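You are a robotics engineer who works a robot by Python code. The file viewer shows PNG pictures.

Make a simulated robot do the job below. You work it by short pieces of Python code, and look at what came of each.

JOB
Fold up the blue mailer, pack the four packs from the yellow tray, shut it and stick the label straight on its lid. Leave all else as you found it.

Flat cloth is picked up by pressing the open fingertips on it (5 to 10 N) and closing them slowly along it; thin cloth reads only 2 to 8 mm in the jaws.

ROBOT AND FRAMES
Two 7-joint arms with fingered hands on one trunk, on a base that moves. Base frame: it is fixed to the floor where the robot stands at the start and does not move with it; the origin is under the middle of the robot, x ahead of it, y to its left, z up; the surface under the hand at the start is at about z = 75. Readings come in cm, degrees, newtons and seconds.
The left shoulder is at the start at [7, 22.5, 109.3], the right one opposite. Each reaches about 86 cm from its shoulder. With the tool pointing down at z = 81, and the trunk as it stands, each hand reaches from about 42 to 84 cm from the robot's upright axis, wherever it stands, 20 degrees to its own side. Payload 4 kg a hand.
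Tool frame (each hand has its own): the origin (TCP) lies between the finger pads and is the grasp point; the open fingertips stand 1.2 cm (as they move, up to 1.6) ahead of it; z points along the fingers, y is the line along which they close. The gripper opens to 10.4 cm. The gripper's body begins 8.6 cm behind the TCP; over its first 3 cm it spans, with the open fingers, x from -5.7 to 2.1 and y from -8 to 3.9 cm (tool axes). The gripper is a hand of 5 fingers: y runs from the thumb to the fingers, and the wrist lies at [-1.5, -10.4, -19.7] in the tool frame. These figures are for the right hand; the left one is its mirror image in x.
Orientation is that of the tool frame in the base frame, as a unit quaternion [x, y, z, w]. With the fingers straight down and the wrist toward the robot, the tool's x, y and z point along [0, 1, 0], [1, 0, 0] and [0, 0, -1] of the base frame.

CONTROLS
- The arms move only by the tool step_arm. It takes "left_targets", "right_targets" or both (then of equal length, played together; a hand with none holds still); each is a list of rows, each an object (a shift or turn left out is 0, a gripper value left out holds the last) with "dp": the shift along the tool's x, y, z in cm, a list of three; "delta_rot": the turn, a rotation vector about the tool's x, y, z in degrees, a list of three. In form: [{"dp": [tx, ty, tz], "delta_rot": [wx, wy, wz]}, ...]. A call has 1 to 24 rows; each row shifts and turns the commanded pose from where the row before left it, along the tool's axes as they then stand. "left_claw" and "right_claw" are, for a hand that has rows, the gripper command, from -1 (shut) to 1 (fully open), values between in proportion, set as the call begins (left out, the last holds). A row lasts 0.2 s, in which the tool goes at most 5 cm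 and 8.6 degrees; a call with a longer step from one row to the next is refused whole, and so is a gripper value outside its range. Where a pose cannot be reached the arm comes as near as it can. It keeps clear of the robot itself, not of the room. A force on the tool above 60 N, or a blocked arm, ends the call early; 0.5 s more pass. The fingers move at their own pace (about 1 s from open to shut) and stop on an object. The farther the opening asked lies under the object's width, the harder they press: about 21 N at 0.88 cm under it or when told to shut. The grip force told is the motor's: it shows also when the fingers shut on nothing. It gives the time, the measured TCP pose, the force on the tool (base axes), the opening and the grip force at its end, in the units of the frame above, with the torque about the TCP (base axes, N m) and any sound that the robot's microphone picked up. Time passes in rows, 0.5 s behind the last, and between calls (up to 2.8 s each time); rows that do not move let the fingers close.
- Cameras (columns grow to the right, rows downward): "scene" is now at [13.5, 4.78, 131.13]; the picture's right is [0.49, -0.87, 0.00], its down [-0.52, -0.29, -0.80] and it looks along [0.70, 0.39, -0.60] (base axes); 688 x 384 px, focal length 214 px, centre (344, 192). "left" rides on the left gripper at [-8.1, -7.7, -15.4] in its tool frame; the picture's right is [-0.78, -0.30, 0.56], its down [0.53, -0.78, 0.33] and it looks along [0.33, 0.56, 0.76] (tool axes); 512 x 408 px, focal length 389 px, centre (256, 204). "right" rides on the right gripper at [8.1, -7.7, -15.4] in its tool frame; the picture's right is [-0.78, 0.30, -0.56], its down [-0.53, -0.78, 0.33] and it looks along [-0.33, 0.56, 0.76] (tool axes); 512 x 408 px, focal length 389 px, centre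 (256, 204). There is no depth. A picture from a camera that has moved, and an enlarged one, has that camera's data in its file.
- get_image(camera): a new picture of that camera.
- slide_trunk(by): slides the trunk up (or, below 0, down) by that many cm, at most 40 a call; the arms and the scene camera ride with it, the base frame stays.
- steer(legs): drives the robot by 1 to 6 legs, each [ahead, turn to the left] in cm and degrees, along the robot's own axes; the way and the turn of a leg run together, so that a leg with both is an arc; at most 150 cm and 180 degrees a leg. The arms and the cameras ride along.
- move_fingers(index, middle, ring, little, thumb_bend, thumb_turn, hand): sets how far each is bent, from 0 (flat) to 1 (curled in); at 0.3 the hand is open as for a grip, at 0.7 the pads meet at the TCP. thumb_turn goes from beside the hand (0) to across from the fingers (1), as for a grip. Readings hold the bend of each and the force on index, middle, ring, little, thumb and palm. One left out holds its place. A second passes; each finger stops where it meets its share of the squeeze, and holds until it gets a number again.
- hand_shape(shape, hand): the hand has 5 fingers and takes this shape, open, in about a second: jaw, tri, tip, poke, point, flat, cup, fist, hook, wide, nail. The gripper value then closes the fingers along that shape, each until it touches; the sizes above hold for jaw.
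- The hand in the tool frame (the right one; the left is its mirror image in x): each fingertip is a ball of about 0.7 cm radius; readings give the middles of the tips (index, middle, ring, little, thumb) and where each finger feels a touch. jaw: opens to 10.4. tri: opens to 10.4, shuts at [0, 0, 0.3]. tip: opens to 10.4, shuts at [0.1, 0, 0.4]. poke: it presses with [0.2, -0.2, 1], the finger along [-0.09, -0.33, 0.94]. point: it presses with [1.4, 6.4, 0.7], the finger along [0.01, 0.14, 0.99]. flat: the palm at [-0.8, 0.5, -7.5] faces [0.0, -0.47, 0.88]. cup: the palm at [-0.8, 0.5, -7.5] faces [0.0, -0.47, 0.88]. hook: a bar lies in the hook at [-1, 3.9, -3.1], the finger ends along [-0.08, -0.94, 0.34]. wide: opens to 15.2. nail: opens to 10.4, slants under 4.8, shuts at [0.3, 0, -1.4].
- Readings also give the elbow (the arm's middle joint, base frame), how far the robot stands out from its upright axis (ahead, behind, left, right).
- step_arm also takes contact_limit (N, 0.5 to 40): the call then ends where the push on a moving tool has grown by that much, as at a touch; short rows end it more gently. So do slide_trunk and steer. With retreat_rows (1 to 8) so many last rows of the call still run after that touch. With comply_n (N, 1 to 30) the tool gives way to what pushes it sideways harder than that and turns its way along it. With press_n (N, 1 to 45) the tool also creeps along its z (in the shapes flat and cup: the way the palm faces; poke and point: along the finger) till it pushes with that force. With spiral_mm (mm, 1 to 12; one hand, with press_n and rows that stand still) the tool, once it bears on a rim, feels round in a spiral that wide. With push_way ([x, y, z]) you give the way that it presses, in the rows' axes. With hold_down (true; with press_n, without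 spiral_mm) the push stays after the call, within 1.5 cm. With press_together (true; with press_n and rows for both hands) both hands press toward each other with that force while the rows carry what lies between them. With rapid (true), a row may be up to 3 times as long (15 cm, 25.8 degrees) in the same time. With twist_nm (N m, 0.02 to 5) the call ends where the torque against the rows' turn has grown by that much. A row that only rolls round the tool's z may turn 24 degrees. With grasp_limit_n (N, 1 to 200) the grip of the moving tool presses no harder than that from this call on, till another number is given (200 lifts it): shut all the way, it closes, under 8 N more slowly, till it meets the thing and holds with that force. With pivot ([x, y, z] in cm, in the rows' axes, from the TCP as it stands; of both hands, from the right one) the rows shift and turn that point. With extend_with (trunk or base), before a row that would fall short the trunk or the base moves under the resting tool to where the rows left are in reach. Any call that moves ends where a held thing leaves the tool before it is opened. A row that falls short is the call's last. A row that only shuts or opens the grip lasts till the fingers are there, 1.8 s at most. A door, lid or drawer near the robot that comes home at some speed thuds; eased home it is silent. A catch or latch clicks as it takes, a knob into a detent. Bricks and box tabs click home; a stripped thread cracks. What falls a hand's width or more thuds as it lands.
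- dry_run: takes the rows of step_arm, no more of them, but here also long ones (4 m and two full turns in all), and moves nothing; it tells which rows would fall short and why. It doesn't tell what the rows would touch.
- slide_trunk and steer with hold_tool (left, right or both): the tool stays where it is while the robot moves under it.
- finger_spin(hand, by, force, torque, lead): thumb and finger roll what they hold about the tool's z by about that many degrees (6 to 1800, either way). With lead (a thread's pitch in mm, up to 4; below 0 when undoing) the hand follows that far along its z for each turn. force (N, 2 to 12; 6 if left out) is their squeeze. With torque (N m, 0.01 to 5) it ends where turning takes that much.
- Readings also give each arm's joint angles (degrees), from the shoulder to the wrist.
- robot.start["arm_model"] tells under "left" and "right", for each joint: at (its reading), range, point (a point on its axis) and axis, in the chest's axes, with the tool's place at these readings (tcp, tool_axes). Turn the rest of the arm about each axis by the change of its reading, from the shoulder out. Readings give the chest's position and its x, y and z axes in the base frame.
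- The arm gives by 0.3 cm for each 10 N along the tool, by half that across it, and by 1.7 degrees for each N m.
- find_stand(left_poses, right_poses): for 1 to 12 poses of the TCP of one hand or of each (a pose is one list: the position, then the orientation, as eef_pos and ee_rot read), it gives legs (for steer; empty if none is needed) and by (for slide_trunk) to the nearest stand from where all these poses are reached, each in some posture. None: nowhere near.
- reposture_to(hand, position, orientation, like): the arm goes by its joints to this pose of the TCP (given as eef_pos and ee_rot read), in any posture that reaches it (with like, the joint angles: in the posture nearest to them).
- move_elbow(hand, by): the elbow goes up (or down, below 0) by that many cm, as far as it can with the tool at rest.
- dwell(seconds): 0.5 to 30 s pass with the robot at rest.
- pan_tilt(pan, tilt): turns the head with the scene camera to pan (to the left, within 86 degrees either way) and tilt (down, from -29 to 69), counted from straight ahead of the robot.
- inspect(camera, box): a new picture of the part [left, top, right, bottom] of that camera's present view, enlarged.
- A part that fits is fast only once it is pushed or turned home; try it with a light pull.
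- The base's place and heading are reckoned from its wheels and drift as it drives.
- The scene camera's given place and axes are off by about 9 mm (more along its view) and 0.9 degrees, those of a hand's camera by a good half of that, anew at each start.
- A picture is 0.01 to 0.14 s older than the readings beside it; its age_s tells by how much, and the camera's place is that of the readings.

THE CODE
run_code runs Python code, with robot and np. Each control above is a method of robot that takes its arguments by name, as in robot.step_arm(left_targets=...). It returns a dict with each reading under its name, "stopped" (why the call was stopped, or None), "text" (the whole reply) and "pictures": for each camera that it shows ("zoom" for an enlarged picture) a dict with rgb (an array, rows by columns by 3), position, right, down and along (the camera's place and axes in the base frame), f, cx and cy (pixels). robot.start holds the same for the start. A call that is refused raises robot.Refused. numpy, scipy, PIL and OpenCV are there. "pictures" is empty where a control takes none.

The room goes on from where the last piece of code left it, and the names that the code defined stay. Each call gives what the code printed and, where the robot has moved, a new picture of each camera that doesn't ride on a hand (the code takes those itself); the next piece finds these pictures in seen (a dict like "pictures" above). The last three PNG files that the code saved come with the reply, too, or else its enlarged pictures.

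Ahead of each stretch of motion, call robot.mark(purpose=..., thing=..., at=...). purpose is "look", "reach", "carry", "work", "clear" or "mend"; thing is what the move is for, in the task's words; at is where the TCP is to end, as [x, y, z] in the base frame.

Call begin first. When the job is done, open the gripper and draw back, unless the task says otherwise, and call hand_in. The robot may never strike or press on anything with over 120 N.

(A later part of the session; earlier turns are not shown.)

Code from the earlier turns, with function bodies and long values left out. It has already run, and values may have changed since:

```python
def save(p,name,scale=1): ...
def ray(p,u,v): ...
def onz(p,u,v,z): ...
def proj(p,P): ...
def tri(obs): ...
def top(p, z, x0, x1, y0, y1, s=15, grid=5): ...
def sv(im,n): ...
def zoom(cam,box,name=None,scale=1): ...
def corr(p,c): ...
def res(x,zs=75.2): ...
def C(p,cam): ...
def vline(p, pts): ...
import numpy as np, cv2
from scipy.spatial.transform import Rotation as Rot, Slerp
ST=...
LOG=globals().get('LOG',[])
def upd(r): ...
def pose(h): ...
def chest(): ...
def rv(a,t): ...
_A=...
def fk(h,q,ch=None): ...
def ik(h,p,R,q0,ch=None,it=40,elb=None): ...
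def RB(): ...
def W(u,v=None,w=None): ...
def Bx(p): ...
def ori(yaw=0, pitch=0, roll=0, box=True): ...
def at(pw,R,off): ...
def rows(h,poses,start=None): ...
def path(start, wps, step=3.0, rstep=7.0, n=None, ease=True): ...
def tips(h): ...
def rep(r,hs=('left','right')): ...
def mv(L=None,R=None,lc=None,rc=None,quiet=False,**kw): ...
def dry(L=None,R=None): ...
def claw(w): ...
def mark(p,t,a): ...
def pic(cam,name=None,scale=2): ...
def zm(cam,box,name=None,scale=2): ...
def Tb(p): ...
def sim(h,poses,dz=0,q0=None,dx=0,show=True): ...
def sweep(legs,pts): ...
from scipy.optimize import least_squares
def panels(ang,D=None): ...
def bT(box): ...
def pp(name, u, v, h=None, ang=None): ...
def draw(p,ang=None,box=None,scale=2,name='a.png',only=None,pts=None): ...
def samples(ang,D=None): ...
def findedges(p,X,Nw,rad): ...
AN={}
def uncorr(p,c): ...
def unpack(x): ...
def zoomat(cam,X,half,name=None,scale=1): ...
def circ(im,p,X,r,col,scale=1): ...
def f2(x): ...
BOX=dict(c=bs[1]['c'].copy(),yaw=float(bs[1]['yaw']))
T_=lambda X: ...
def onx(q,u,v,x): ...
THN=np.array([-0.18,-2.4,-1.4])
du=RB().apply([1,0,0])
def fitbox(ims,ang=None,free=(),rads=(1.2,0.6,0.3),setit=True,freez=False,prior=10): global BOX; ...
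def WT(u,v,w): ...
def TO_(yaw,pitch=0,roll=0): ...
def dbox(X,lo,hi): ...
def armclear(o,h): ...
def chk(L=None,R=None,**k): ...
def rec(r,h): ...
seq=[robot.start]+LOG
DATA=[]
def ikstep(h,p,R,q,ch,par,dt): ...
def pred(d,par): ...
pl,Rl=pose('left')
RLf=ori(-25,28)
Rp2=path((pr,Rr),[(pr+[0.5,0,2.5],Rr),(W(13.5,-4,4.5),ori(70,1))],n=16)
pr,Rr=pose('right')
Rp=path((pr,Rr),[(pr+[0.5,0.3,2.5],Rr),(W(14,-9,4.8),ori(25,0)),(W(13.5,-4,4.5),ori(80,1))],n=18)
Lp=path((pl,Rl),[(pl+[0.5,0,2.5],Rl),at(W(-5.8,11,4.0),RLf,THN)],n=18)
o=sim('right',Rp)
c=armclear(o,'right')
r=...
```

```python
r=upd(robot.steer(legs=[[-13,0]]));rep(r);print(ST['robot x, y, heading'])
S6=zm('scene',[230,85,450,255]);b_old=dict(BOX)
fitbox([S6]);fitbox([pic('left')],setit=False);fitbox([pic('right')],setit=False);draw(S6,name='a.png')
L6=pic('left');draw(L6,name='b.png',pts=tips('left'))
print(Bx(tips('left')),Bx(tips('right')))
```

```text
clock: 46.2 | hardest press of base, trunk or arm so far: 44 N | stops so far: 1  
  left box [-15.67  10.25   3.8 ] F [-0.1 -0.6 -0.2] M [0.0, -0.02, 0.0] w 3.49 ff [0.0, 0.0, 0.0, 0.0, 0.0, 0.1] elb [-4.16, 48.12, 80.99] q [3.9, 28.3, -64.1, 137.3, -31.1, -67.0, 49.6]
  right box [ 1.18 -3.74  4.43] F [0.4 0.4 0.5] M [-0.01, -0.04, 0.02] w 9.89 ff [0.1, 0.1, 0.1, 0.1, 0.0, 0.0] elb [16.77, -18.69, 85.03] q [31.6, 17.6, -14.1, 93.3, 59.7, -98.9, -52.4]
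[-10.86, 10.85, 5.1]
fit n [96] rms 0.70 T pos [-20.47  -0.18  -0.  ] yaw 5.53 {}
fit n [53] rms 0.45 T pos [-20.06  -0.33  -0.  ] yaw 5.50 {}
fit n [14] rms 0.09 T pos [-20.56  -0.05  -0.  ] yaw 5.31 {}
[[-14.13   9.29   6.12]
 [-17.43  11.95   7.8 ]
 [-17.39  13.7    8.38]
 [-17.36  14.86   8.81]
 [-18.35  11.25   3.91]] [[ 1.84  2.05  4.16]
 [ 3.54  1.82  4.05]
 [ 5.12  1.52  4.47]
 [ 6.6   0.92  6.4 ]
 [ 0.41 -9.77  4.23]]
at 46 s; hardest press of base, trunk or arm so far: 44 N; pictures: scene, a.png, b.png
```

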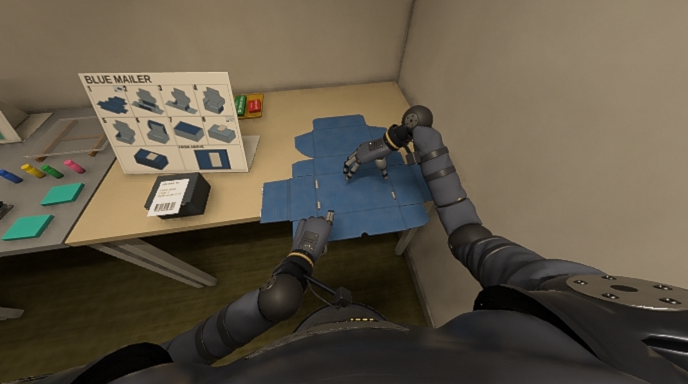

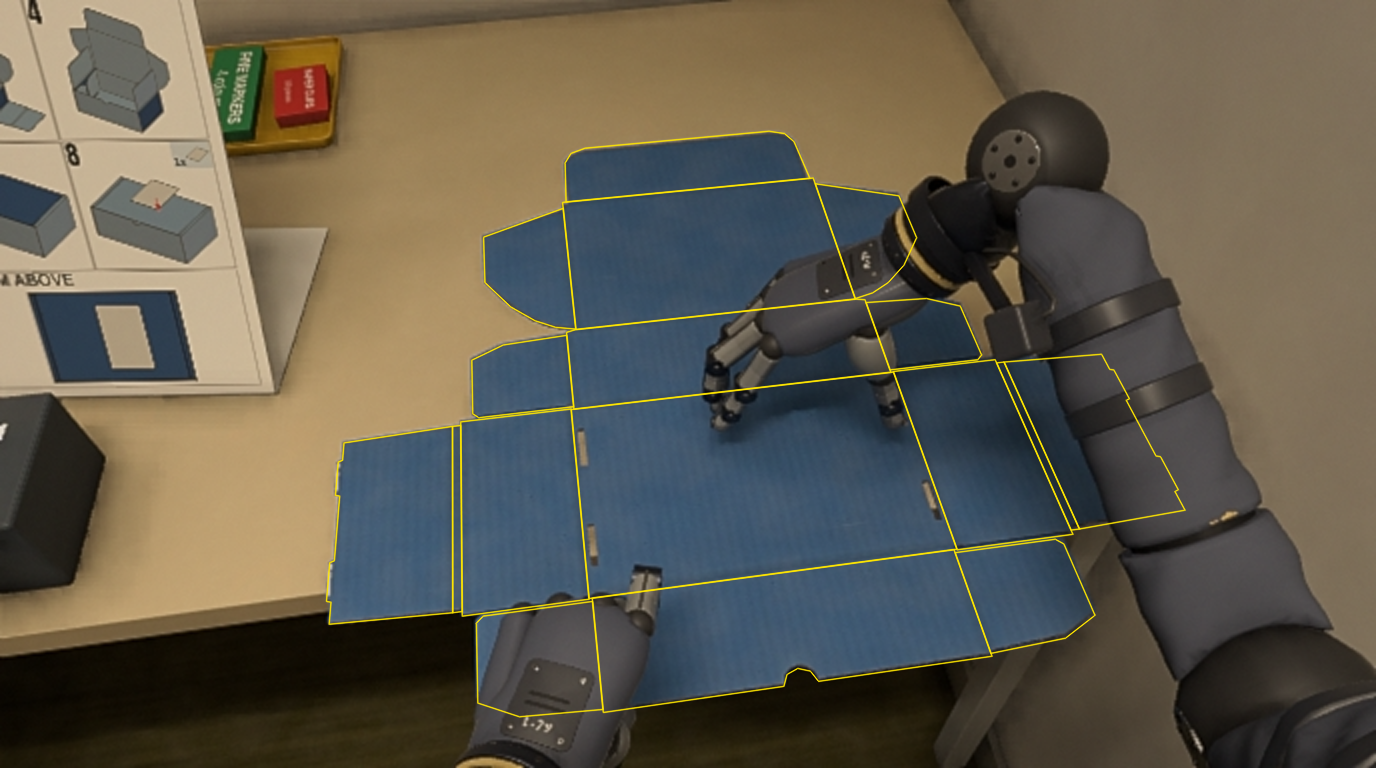

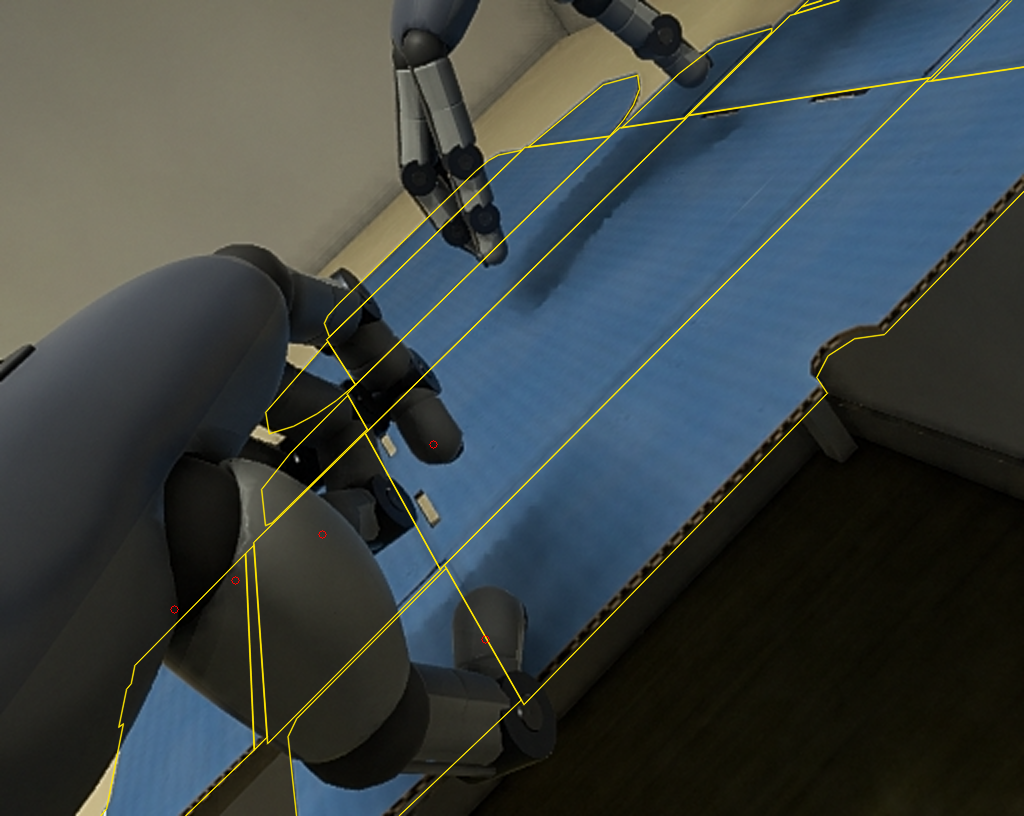

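```python
BOX['c']=BOX['c']+RB().apply([0.1,0,0])
pr,Rr=pose('right')
mark('work','hold the bottom of the mailer down',W(1,-3.5,1.5))
r=mv(R=path((pr,Rr),[(W(1,-3.5,1.75),ori(80,1))],n=5))
r=mv(R=[pose('right')]*4,press_n=14,hold_down=True)
def fw(th,r_=6.8,off=0.85,v=10.2):
    t=np.radians(th);return W(-8.2-r_*np.cos(t)-off*np.sin(t),v,0.2+r_*np.sin(t)-off*np.cos(t))
def fwpose(th): return at(fw(th,np.interp(th,[0,60,120],[6.9,6.8,6.3])),ori(np.interp(th,[0,40,120],[-25,-22,-8]),np.interp(th,[0,20,120],[28,26,14])),THN)
Lp=path(pose('left'),[at(W(-18.1,10.8,0.3),RLf,THN),at(W(-17.3,10.4,-1.0),RLf,THN),at(W(-15.3,10.2,-1.0),RLf,THN)]+[fwpose(t) for t in range(5,61,11)],step=1.1)
print(len(Lp));chk(Lp)
if dry(Lp):
    mark('work','front wall of the mailer: fold it up',fwpose(120)[0])
    r=mv(Lp);rep(r,['right'])
    AN['F']=60
    L7=pic('left');draw(L7,name='b.png',pts=tips('left'));S7=zm('scene',[230,105,450,275]);draw(S7,name='a.png')
```

```text
clock: 47.5 | right joints allow a turn about the tool's z of: [110.0, -140.0] | hardest press of base, trunk or arm so far: 44 N | stops so far: 1  
  right box [ 1.21 -3.59  1.67] F [0.8 0.3 1. ] M [0.01, 0.01, 0.0] w 9.89 ff [0.0, 0.1, 0.0, 0.0, 0.0, 0.0] elb [16.03, -18.83, 84.59] q [29.1, 17.5, -14.9, 91.9, 58.7, -95.8, -54.8]
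clock: 48.8 | left_mean force: [-0.06, 0.31, 0.23] | right_mean force: [-0.12, -1.19, 10.26] | right_still pressing with: 14 | right_touch: [-, [-0.82, 6.15, 1.2], -, -, [-0.01, -6.1, 0.67]] | right joints allow a turn about the tool's z of: [110.0, -140.0] | hardest press of base, trunk or arm so far: 44 N | stops so far: 1  
  right box [ 1.2  -3.37  1.33] F [-0.7 -1.8 14.5] M [0.24, -0.07, -0.07] w 10.34 ff [0.0, 8.9, 0.0, 0.1, 5.6, 0.0] elb [15.55, -18.76, 84.27] q [28.4, 17.4, -14.6, 91.5, 58.9, -94.4, -55.7]
16
left dz 0 maxerr 0.0 0.0 q [ 15.  19. -58. 132. -17. -80.  45.] elbowT [-55.  42.   6.] wristT [-46.  16.  20.] elbow v range 42.0 48.0
    left clear {'wall': 46.0, 'table': 22.4, 'stand': 23.5, 'card': 40.1}
dry: every row is in reach
clock: 52.5 | left_touch: [-, -, -, -, [-0.06, -2.06, -1.65]] | right_still pressing with: 14 | right_touch: [-, [-0.6, 6.33, 1.16], -, -, [0.33, -6.4, 0.64]] | left joints allow a turn about the tool's z of: [300.0, -50.0] | hardest press of base, trunk or arm so far: 44 N | stops so far: 1  
  left box [-9.51  9.43  5.09] F [-1.6  3.9 -4.7] M [-0.05, -0.08, -0.05] w 3.53 ff [0.1, 0.1, 0.0, 0.0, 4.5, 0.1] elb [2.06, 43.73, 80.55] q [13.8, 19.1, -57.9, 131.5, -18.1, -79.4, 44.4]
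clock: 52.5 | left_touch: [-, -, -, -, [-0.06, -2.06, -1.65]] | right_still pressing with: 14 | right_touch: [-, [-0.6, 6.33, 1.16], -, -, [0.33, -6.4, 0.64]] | left joints allow a turn about the tool's z of: [300.0, -50.0] | hardest press of base, trunk or arm so far: 44 N | stops so far: 1  
  right box [ 1.24 -3.47  1.42] F [ 1.3 -0.8 13.3] M [-0.09, -0.01, -0.09] w 9.69 ff [0.1, 6.4, 0.0, 0.0, 7.7, 0.0] elb [15.75, -18.78, 84.1] q [28.8, 17.5, -14.9, 91.8, 58.5, -94.8, -55.1]
at 55 s; hardest press of base, trunk or arm so far: 44 N; pictures: scene, b.png, a.png
```

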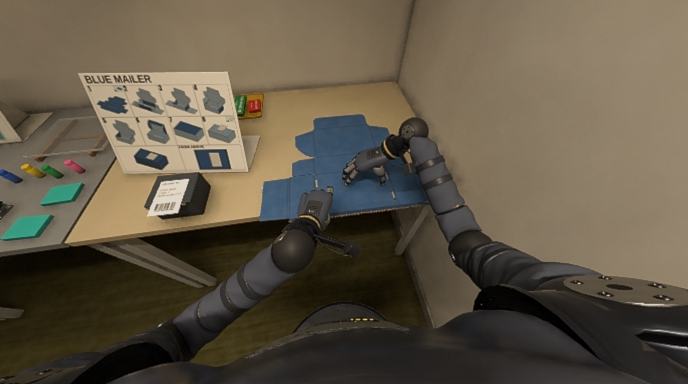

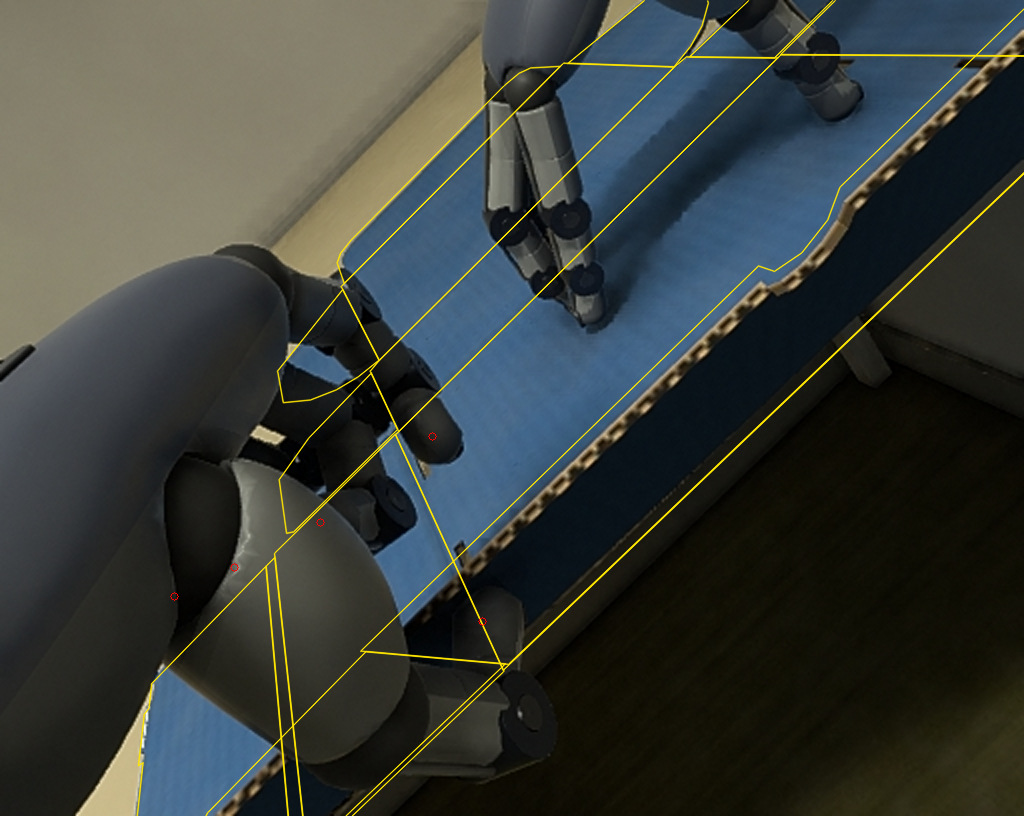

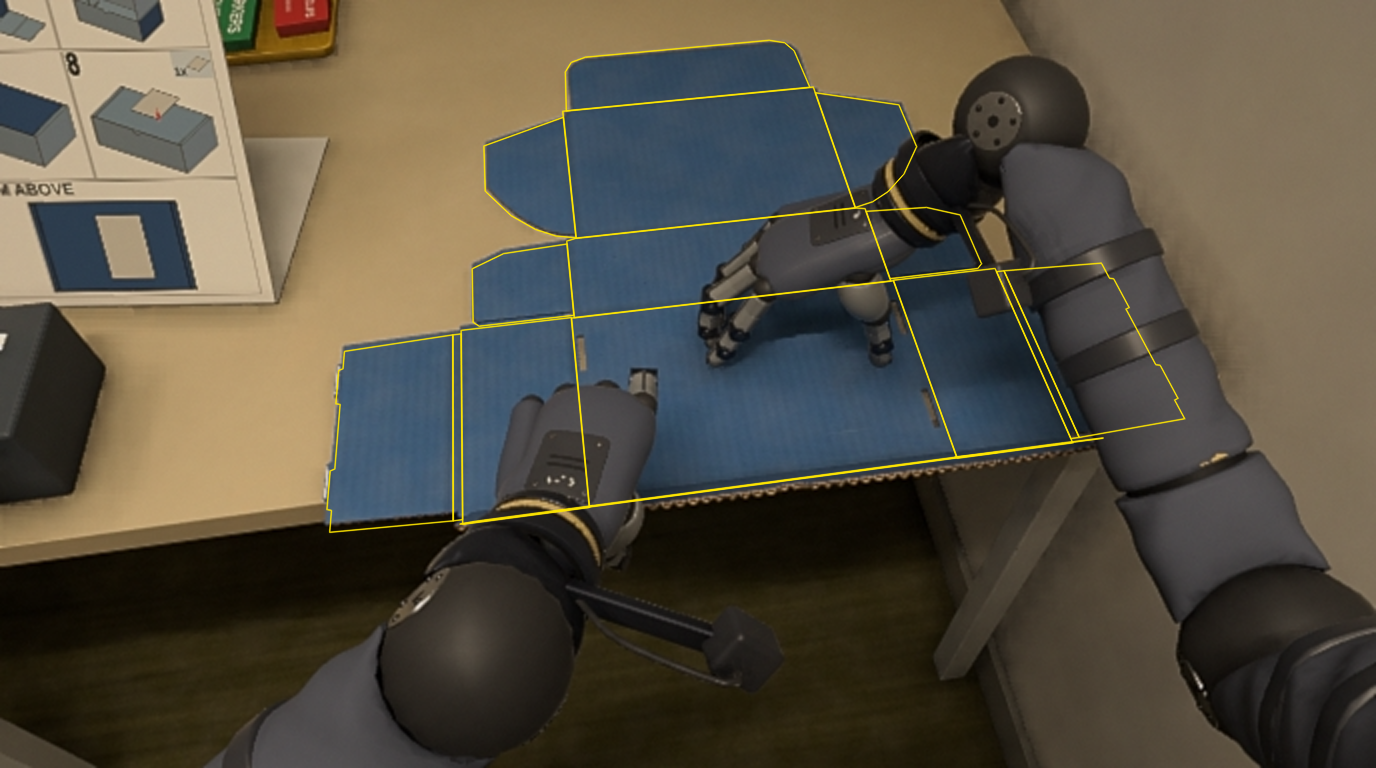

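```python
AN['F']=56
fitbox([S7],setit=False,rads=(0.8,0.4));fitbox([S7],setit=False,rads=(0.8,0.4),freez=True)
print(Bx(tips('left'))[4], ST['left_fingertips'])
z=zm('scene',[250,170,350,235]);draw(z,name='a.png')
z=zm('right',[0,0,512,408]);draw(z,name='b.png')
r=upd(robot.dwell(seconds=0.5));rep(r)
```

```text
fit n [91] rms 0.97 T pos [-20.15  -0.09  -0.  ] yaw 5.04 {}
fit n [92] rms 0.72 T pos [-19.75   0.06  -0.52] yaw 4.66 {}
[-12.32  10.25   5.56] [[-0.14, 2.47, -1.31], [0.91, -0.36, -4.72], [2.52, -0.7, -5.56], [3.59, -0.89, -6.15], [-0.12, -2.55, -1.5]]
clock: 59.9 | left_mean force: [-1.75, 1.14, -4.05] | left_touch: [-, -, -, -, [-0.13, -2.15, -1.57]] | right_mean force: [1.12, -0.65, 13.93] | right_still pressing with: 14 | right_touch: [-, [-0.8, 6.28, 1.17], -, -, [0.28, -6.5, 0.73]] | hardest press of base, trunk or arm so far: 44 N | stops so far: 1  
  left box [-9.49  9.38  5.11] F [-1.3  1.4 -4.6] M [-0.05, -0.12, -0.03] w 3.51 ff [0.1, 0.0, 0.0, 0.0, 3.7, 0.1] elb [2.06, 43.73, 80.55] q [13.9, 19.0, -57.9, 131.4, -18.2, -79.3, 44.5]
  right box [ 1.29 -3.35  1.37] F [ 0.9 -0.7 14.8] M [0.17, -0.07, -0.07] w 9.5 ff [0.0, 8.4, 0.0, 0.1, 5.3, 0.0] elb [16.07, -18.76, 84.29] q [28.6, 17.4, -14.7, 91.6, 58.8, -94.5, -55.4]
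at 60 s; hardest press of base, trunk or arm so far: 44 N; pictures: scene, a.png, b.png
```

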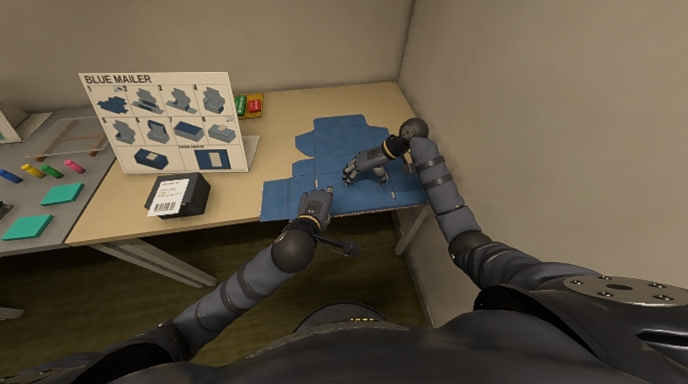

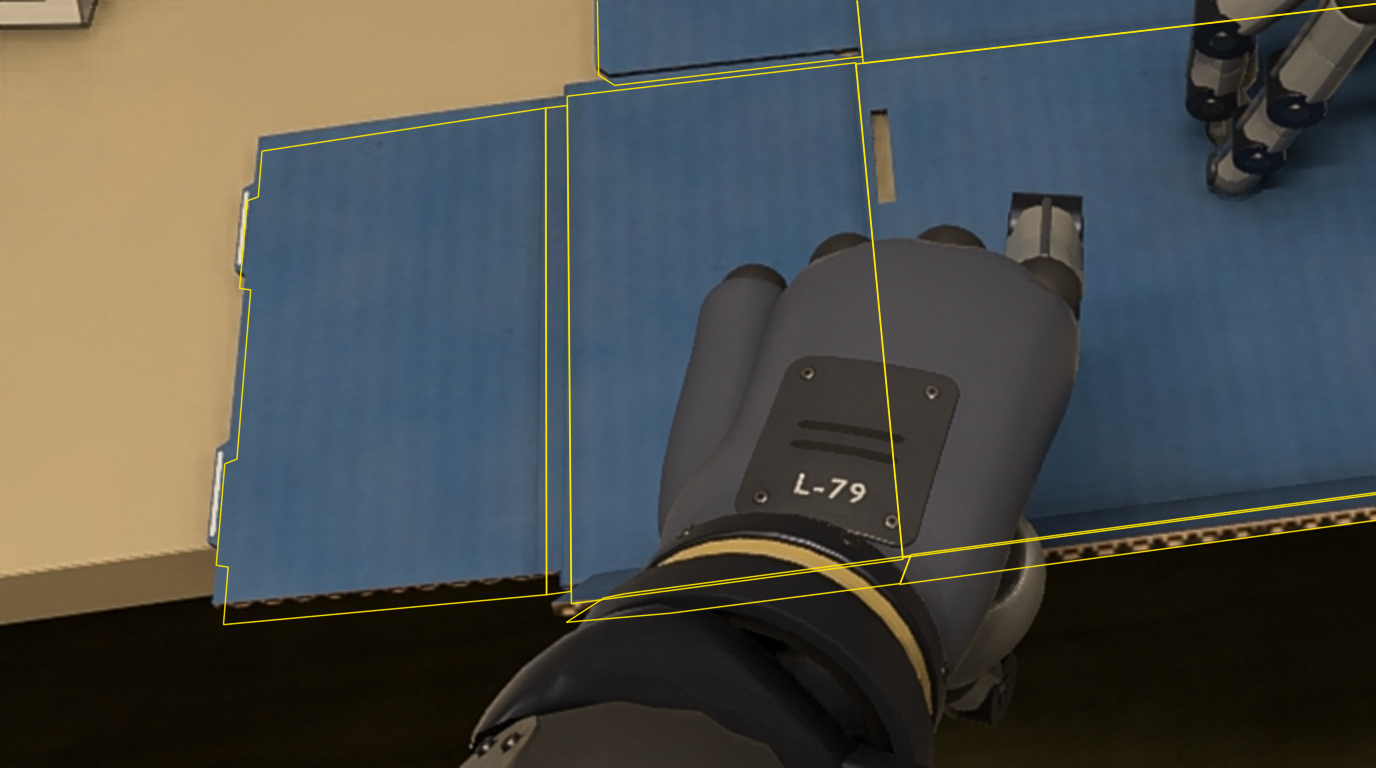

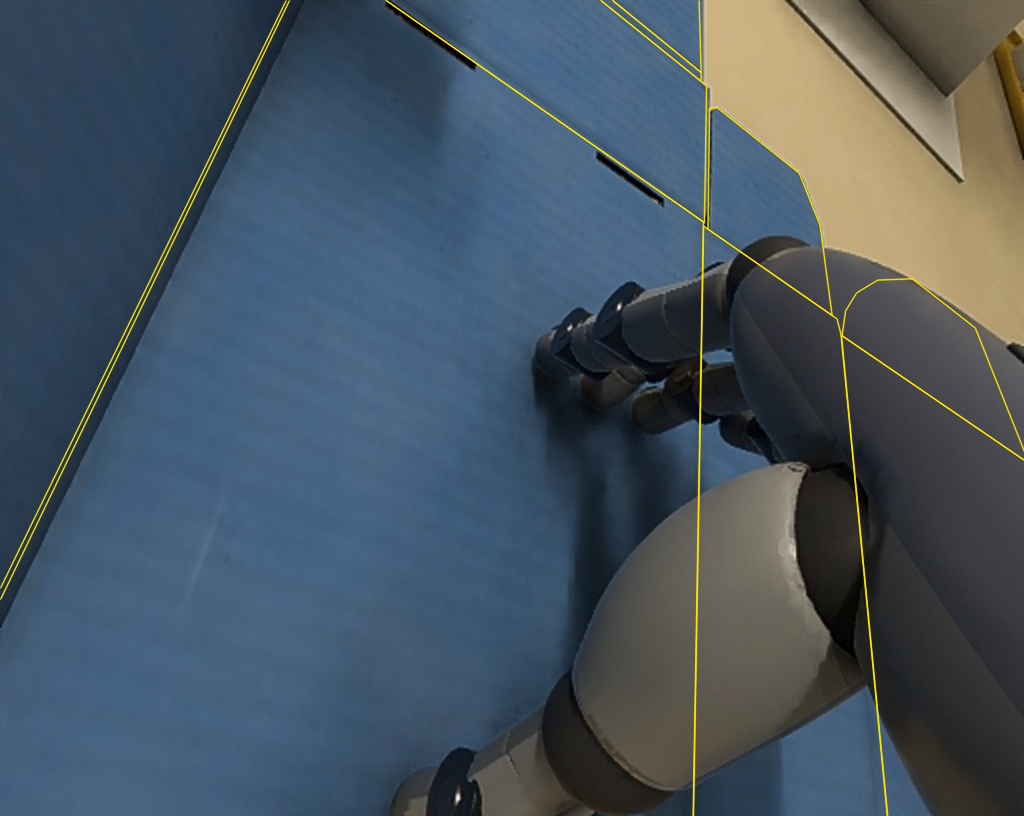

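```python
r=mv(R=[pose('right')]*3,press_n=24,hold_down=True)
if not r['stopped']:
    Lp=path(pose('left'),[fwpose(t) for t in range(70,123,13)],step=1.0)
    r=mv(Lp+[Lp[-1]]*3);rep(r,['right'])
    AN['F']=120
    L7=pic('left');draw(L7,name='b.png',pts=tips('left'));S7=zm('scene',[230,105,450,275]);draw(S7,name='a.png')
```

```text
clock: 63.1 | left_mean force: [-1.72, -0.11, -3.41] | left_touch: [-, -, -, -, [0.04, -1.95, -1.65]] | right_mean force: [0.78, -0.87, 19.43] | right_still pressing with: 24 | right_touch: [-, [-0.79, 6.26, 1.13], -, -, [0.44, -6.54, 0.66]] | right joints allow a turn about the tool's z of: [100.0, -140.0] | hardest press of base, trunk or arm so far: 44 N | stops so far: 1  
  right box [ 1.24 -3.37  1.29] F [ 0.6 -2.7 22.3] M [0.05, -0.07, -0.06] w 9.46 ff [0.0, 12.5, 0.0, 0.1, 10.6, 0.1] elb [16.07, -18.76, 84.29] q [28.6, 17.4, -14.9, 91.4, 58.7, -94.2, -55.7]
clock: 66.7 | left_mean force: [-3.05, -1.87, 1.22] | left_touch: [-, -, -, -, [0.18, -1.97, -0.79]] | right_mean force: [1.19, -0.86, 23.94] | right_still pressing with: 24 | right_touch: [-, [-0.89, 6.19, 1.13], -, -, [0.33, -6.52, 0.68]] | left joints allow a turn about the tool's z of: [250.0, -40.0] | hardest press of base, trunk or arm so far: 44 N | stops so far: 1  
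  left box [-3.    9.82  5.42] F [-3.5 -1.8  1.5] M [-0.02, 0.03, 0.04] w 3.5 ff [0.0, 0.0, 0.1, 0.0, 3.5, 0.0] elb [7.67, 39.33, 81.19] q [22.4, 9.7, -50.4, 119.3, -11.6, -89.4, 44.0]
clock: 66.7 | left_mean force: [-3.05, -1.87, 1.22] | left_touch: [-, -, -, -, [0.18, -1.97, -0.79]] | right_mean force: [1.19, -0.86, 23.94] | right_still pressing with: 24 | right_touch: [-, [-0.89, 6.19, 1.13], -, -, [0.33, -6.52, 0.68]] | left joints allow a turn about the tool's z of: [250.0, -40.0] | hardest press of base, trunk or arm so far: 44 N | stops so far: 1  
  right box [ 1.23 -3.35  1.29] F [ 2.2 -0.6 23.5] M [0.05, -0.12, -0.15] w 9.54 ff [0.0, 12.3, 0.0, 0.0, 11.0, 0.0] elb [15.55, -18.58, 84.11] q [28.6, 17.4, -14.9, 91.5, 58.6, -94.1, -55.5]
at 69 s; hardest press of base, trunk or arm so far: 44 N; pictures: scene, b.png, a.png
```

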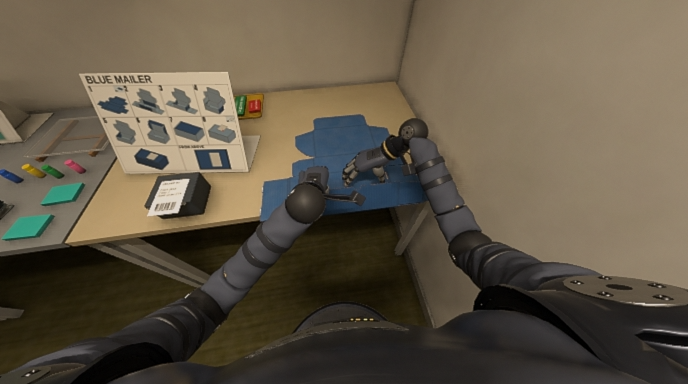

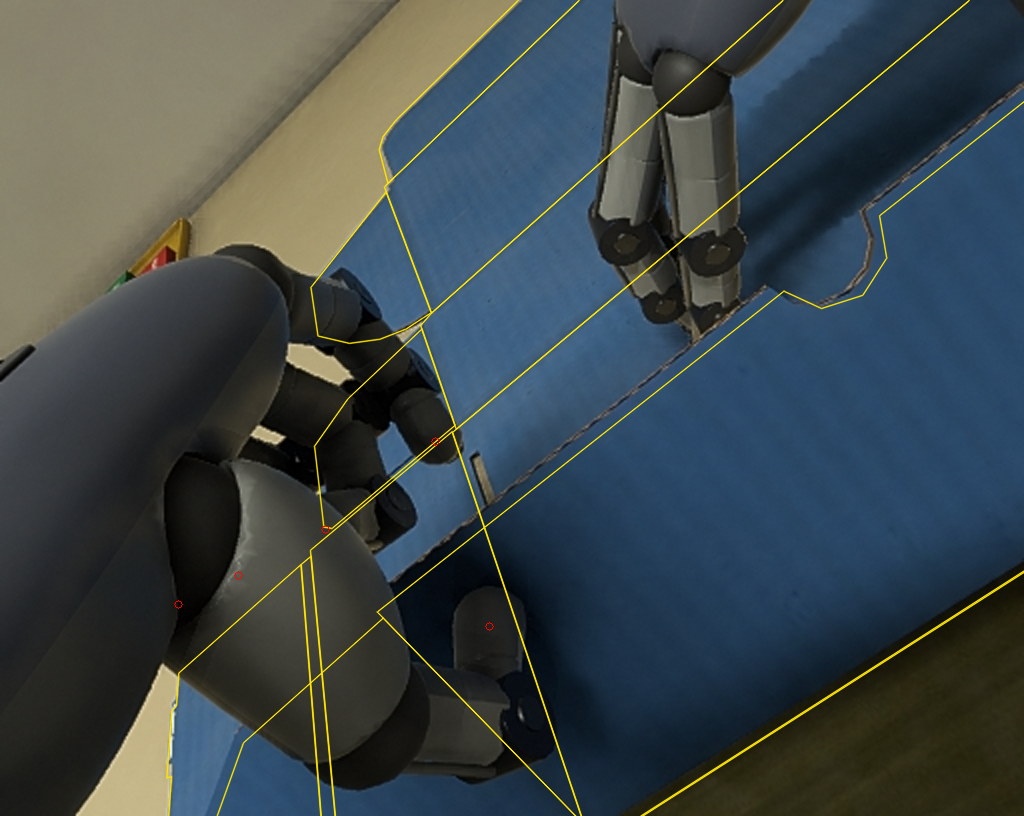

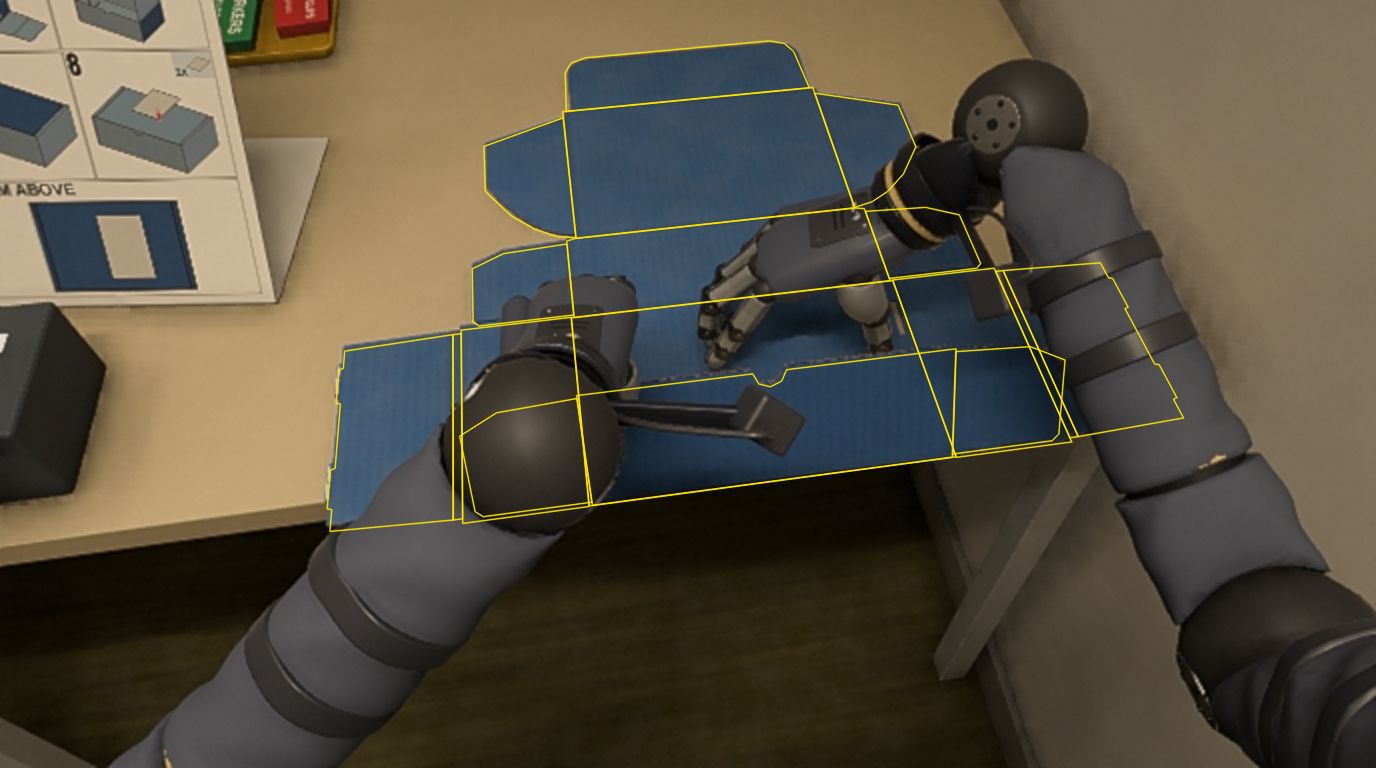

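```python
AN['F']=122
fitbox([S7],rads=(0.8,0.4))
mark('clear','front wall of the mailer',fwpose(80)[0])
Rq=pose('left')[1]
Lp=path(pose('left'),[at(fw(t,6.4),Rq,THN) for t in (105,92,78)],step=1.2)
r=mv(Lp+[Lp[-1]]*2)
S7=zm('scene',[280,150,450,245]);L7=pic('left')
ims=[]
for a_ in(80,90,100):
    AN['F']=a_;ims.append(draw(S7,name=None,only=['F','eFR','base'],scale=1))
sv(np.vstack(ims),'a.png');AN['F']=90;draw(L7,name='b.png',pts=tips('left'))
```

```text
fit n [70] rms 0.70 T pos [-20.37  -0.09  -0.  ] yaw 4.88 {}
clock: 72.3 | left_mean force: [-0.74, 0.36, 0.07] | left_touch: [-, -, -, -, [-0.07, -1.92, -1.5]] | right_mean force: [0.57, -1.39, 23.9] | right_still pressing with: 24 | right_touch: [-, [-0.78, 6.18, 1.07], -, -, [0.34, -6.56, 0.73]] | left joints allow a turn about the tool's z of: [270.0, -40.0] | hardest press of base, trunk or arm so far: 44 N | stops so far: 1  
  left box [-7.65 10.22  5.13] F [-1.2  0.1 -0.2] M [0.03, 0.0, -0.01] w 3.53 ff [0.0, 0.0, 0.1, 0.1, 1.1, 0.1] elb [4.76, 39.88, 80.4] q [18.1, 11.7, -54.1, 126.2, -15.8, -92.9, 45.8]
at 74 s; hardest press of base, trunk or arm so far: 44 N; pictures: scene, a.png, b.png
```

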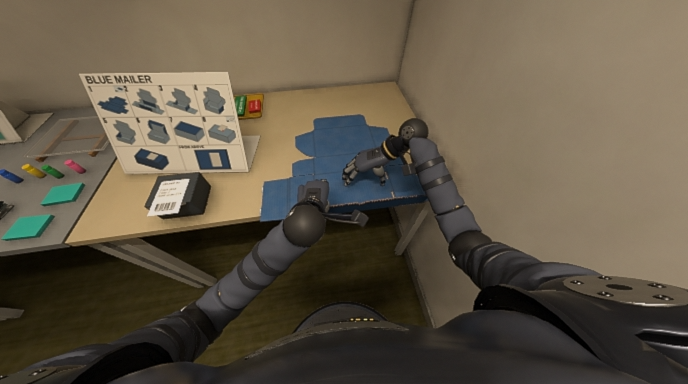

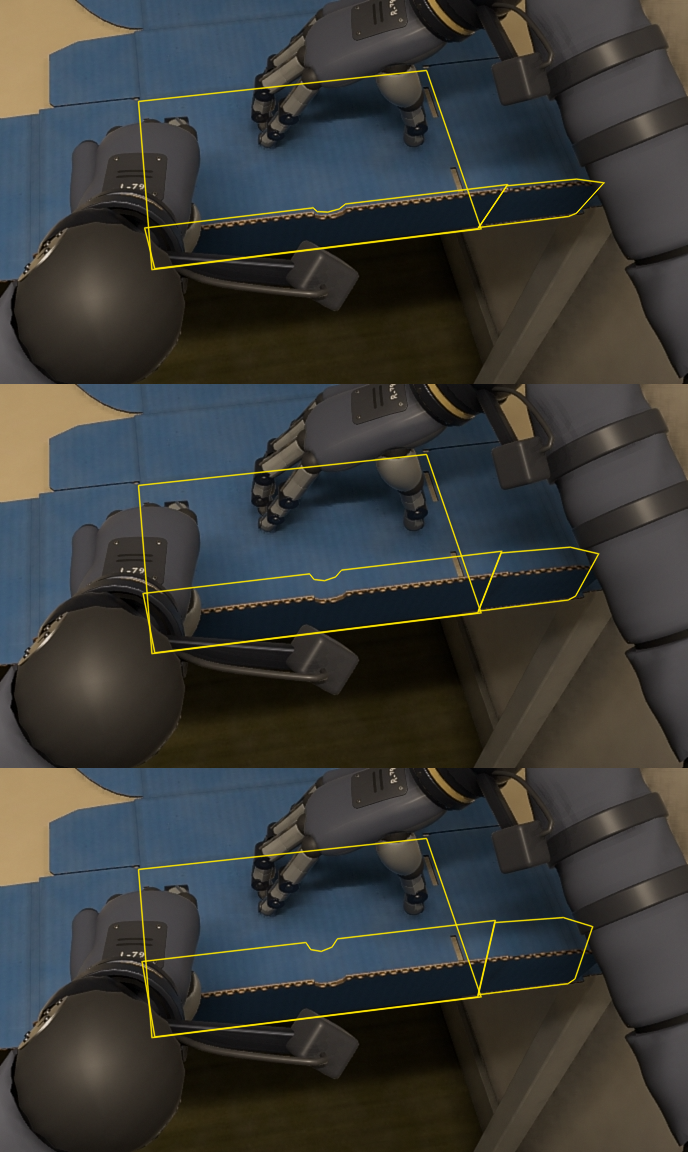

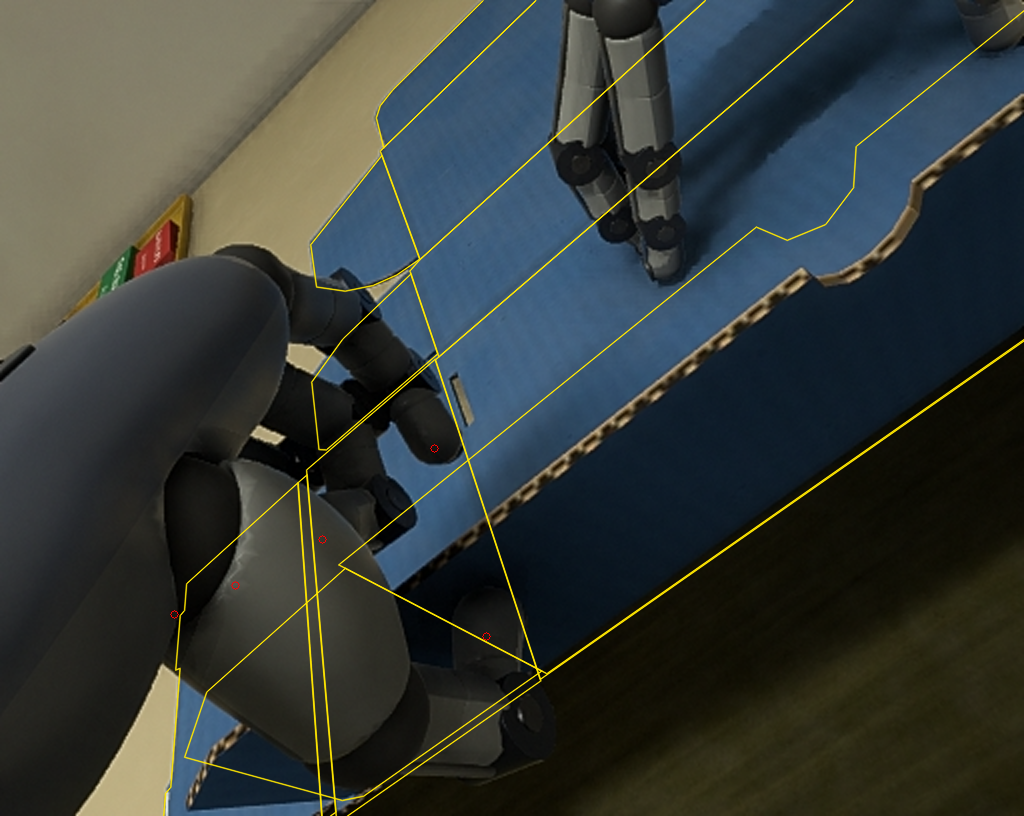

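```python
Rq=pose('left')[1]
Lp=path(pose('left'),[at(fw(t,6.5),Rq,THN) for t in (64,50)],step=1.2)
r=mv(Lp)
S7=zm('scene',[280,150,450,245]);L7=pic('left')
ims=[]
for a_ in(50,56,62):
    AN['F']=a_;ims.append(draw(L7,name=None,only=['F','eFR','base'],scale=1))
sv(np.hstack(ims),'a.png');AN['F']=56;draw(S7,name='b.png')
```

```text
clock: 77.7 | right_still pressing with: 24 | right_touch: [-, [-0.83, 6.24, 1.1], -, -, [0.36, -6.53, 0.69]] | left joints allow a turn about the tool's z of: [280.0, -40.0] | hardest press of base, trunk or arm so far: 44 N | stops so far: 1  
  left box [-10.14  10.1    3.8 ] F [ 1.  -0.4  0.6] M [0.03, -0.01, 0.01] w 3.5 ff [0.0, 0.1, 0.0, 0.0, 0.0, 0.1] elb [2.57, 40.48, 80.14] q [14.4, 12.7, -57.1, 128.3, -20.0, -92.6, 47.5]
at 80 s; hardest press of base, trunk or arm so far: 44 N; pictures: scene, a.png, b.png
```

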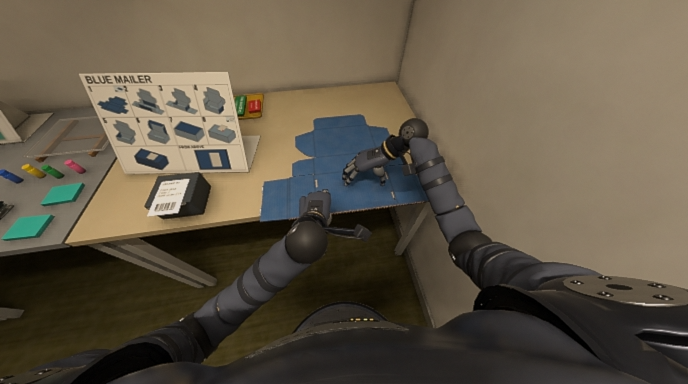

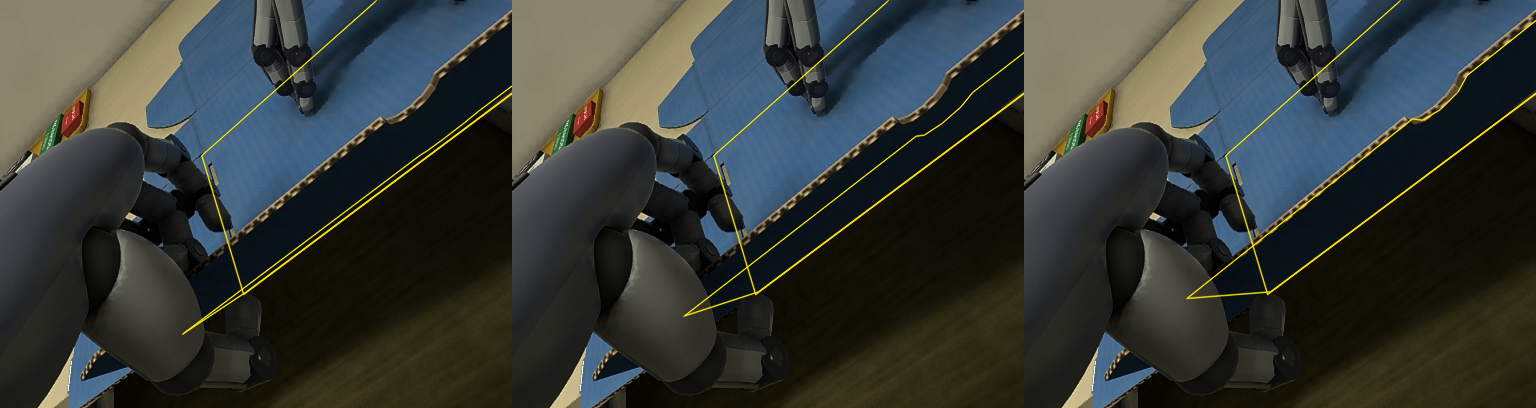

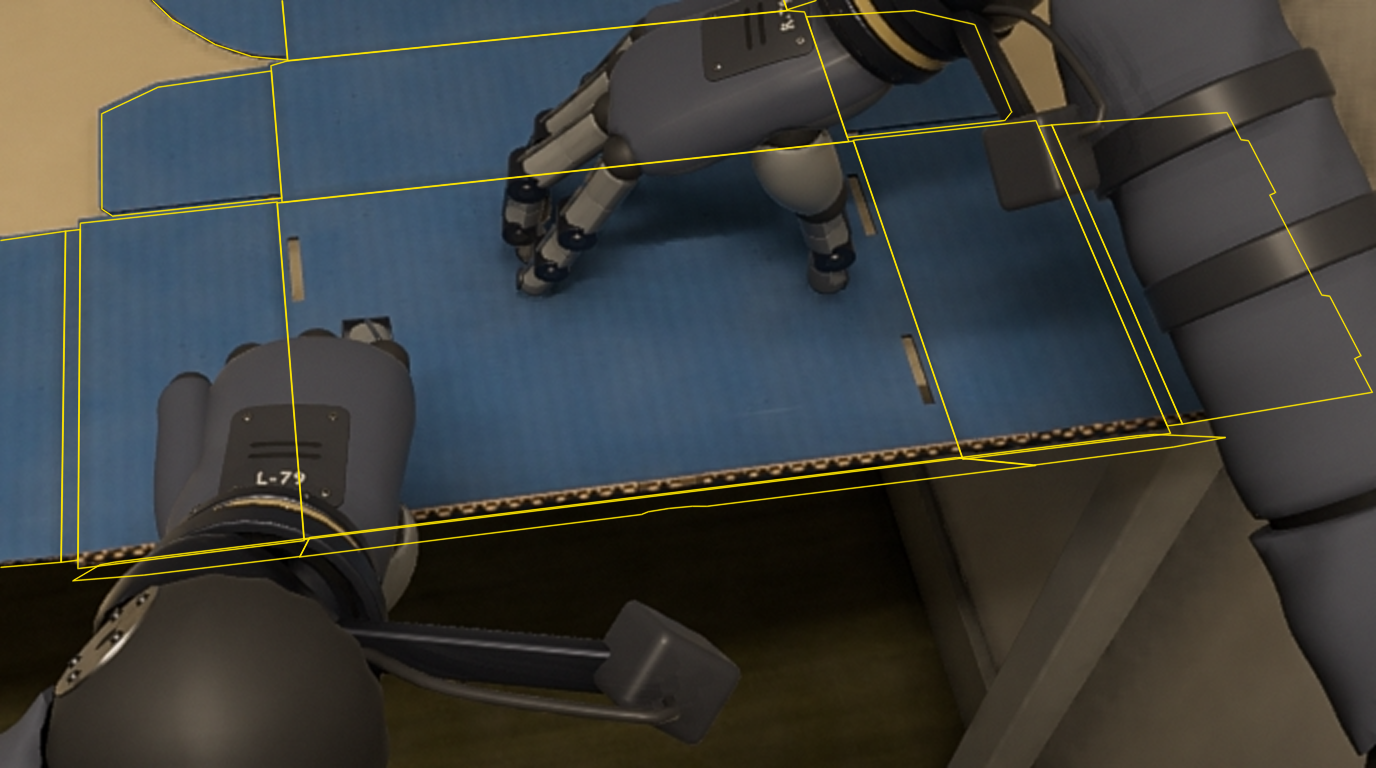

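```python
AN['F']=63
pr,Rr=pose('right')
mark('work','hold the bottom of the mailer down',pr+du*2)
r=mv(R=path((pr,Rr),[(pr+[0,0,0.45]+du*0.4,Rr),(pr+[0,0,0.45]+du*1.7,Rr),(pr+du*2.0+[0,0,0.1],Rr)],n=5))
r=mv(R=[pose('right')]*3,press_n=22,hold_down=True)
print(Bx(tips('right')))
def fwpose2(th): return at(fw(th,6.3,v=10.3),ori(-8,np.interp(th,[60,120,160],[14,14,10])),THN)
if not r['stopped'] and Bx(tips('right'))[4][0]>1.8:
    mark('work','front wall of the mailer: crease it over',fwpose2(158)[0])
    Lp=path(pose('left'),[fwpose2(t) for t in (65,80,95,110,125,140,150,158)],step=1.2)
    r=mv(Lp+[Lp[-1]]*3)
    AN['F']=158
    L7=pic('left');draw(L7,name='b.png',pts=tips('left'));S7=zm('scene',[280,150,450,245]);draw(S7,name='a.png')
    Lp=path(pose('left'),[fwpose2(t) for t in (145,130,115,100,85,72)],step=1.5)
    mark('clear','front wall of the mailer',Lp[-1][0])
    r=mv(Lp)
    AN['F']=85;L8=pic('left');draw(L8,name='c.png')
```

```text
clock: 81.8 | right_touch: [-, [-0.91, 6.28, 1.11], -, -, [0.17, -6.39, 0.8]] | right joints allow a turn about the tool's z of: [110.0, -130.0] | hardest press of base, trunk or arm so far: 44 N | stops so far: 1  
  right box [ 2.76 -3.27  1.36] F [-9.3 -0.1 24.6] M [-0.16, 0.04, -0.05] w 9.36 ff [0.1, 11.4, 0.1, 0.1, 12.9, 0.0] elb [16.68, -18.32, 85.29] q [31.5, 16.8, -15.7, 86.8, 58.7, -93.7, -56.9]
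clock: 83.3 | left_mean force: [-0.02, 0.14, 0.28] | right_mean force: [-9.24, -0.96, 22.81] | right_still pressing with: 22 | right_touch: [-, [-1.0, 6.25, 1.19], -, -, [0.23, -6.39, 0.8]] | right joints allow a turn about the tool's z of: [110.0, -130.0] | hardest press of base, trunk or arm so far: 44 N | stops so far: 1  
  right box [ 2.86 -3.31  1.35] F [-8.3  0.3 22.1] M [-0.08, 0.04, 0.01] w 9.38 ff [0.0, 10.7, 0.0, 0.1, 11.7, 0.0] elb [16.95, -18.53, 85.06] q [31.4, 16.8, -15.6, 86.9, 58.9, -93.7, -57.0]
[[ 3.25  2.6   1.17]
 [ 4.86  2.44  1.2 ]
 [ 6.54  2.09  1.5 ]
 [ 8.01  1.47  3.43]
 [ 2.15 -9.07  1.09]]
clock: 87.4 | left_mean force: [-14.18, 2.24, 21.04] | left_touch: [-, -, -, -, [0.31, -2.08, -0.98]] | right_mean force: [4.89, -0.82, 20.41] | right_still pressing with: 22 | right_touch: [-, [-0.8, 6.18, 1.09], -, -, [0.2, -6.39, 0.71]] | left joints allow a turn about the tool's z of: [240.0, -40.0] | hardest press of base, trunk or arm so far: 44 N | stops so far: 1  
  left box [-0.37 10.07  3.29] F [-12.3   4.6  21.8] M [0.07, 0.41, 0.02] w 3.64 ff [0.0, 0.0, 0.1, 0.0, 25.1, 0.0] elb [8.55, 39.1, 81.81] q [24.9, 9.3, -47.6, 111.4, -5.8, -85.8, 41.8]
clock: 91.8 | left_touch: [[-0.17, 2.06, -1.51], [1.08, 1.88, -2.38], -, -, -] | right_still pressing with: 22 | right_touch: [-, [-0.89, 6.18, 1.18], -, -, [0.3, -6.39, 0.78]] | left joints allow a turn about the tool's z of: [270.0, -40.0] | hardest press of base, trunk or arm so far: 44 N | stops so far: 1  
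  left box [-7.64 10.1   5.52] F [ 0.6  1.4 25.2] M [0.18, -0.38, 0.09] w 3.72 ff [1.4, 24.3, 0.1, 0.0, 0.0, 0.0] elb [4.47, 39.9, 80.05] q [17.1, 11.8, -54.5, 126.9, -18.2, -91.3, 45.4]
at 93 s; hardest press of base, trunk or arm so far: 44 N; pictures: scene, b.png, a.png, c.png
```

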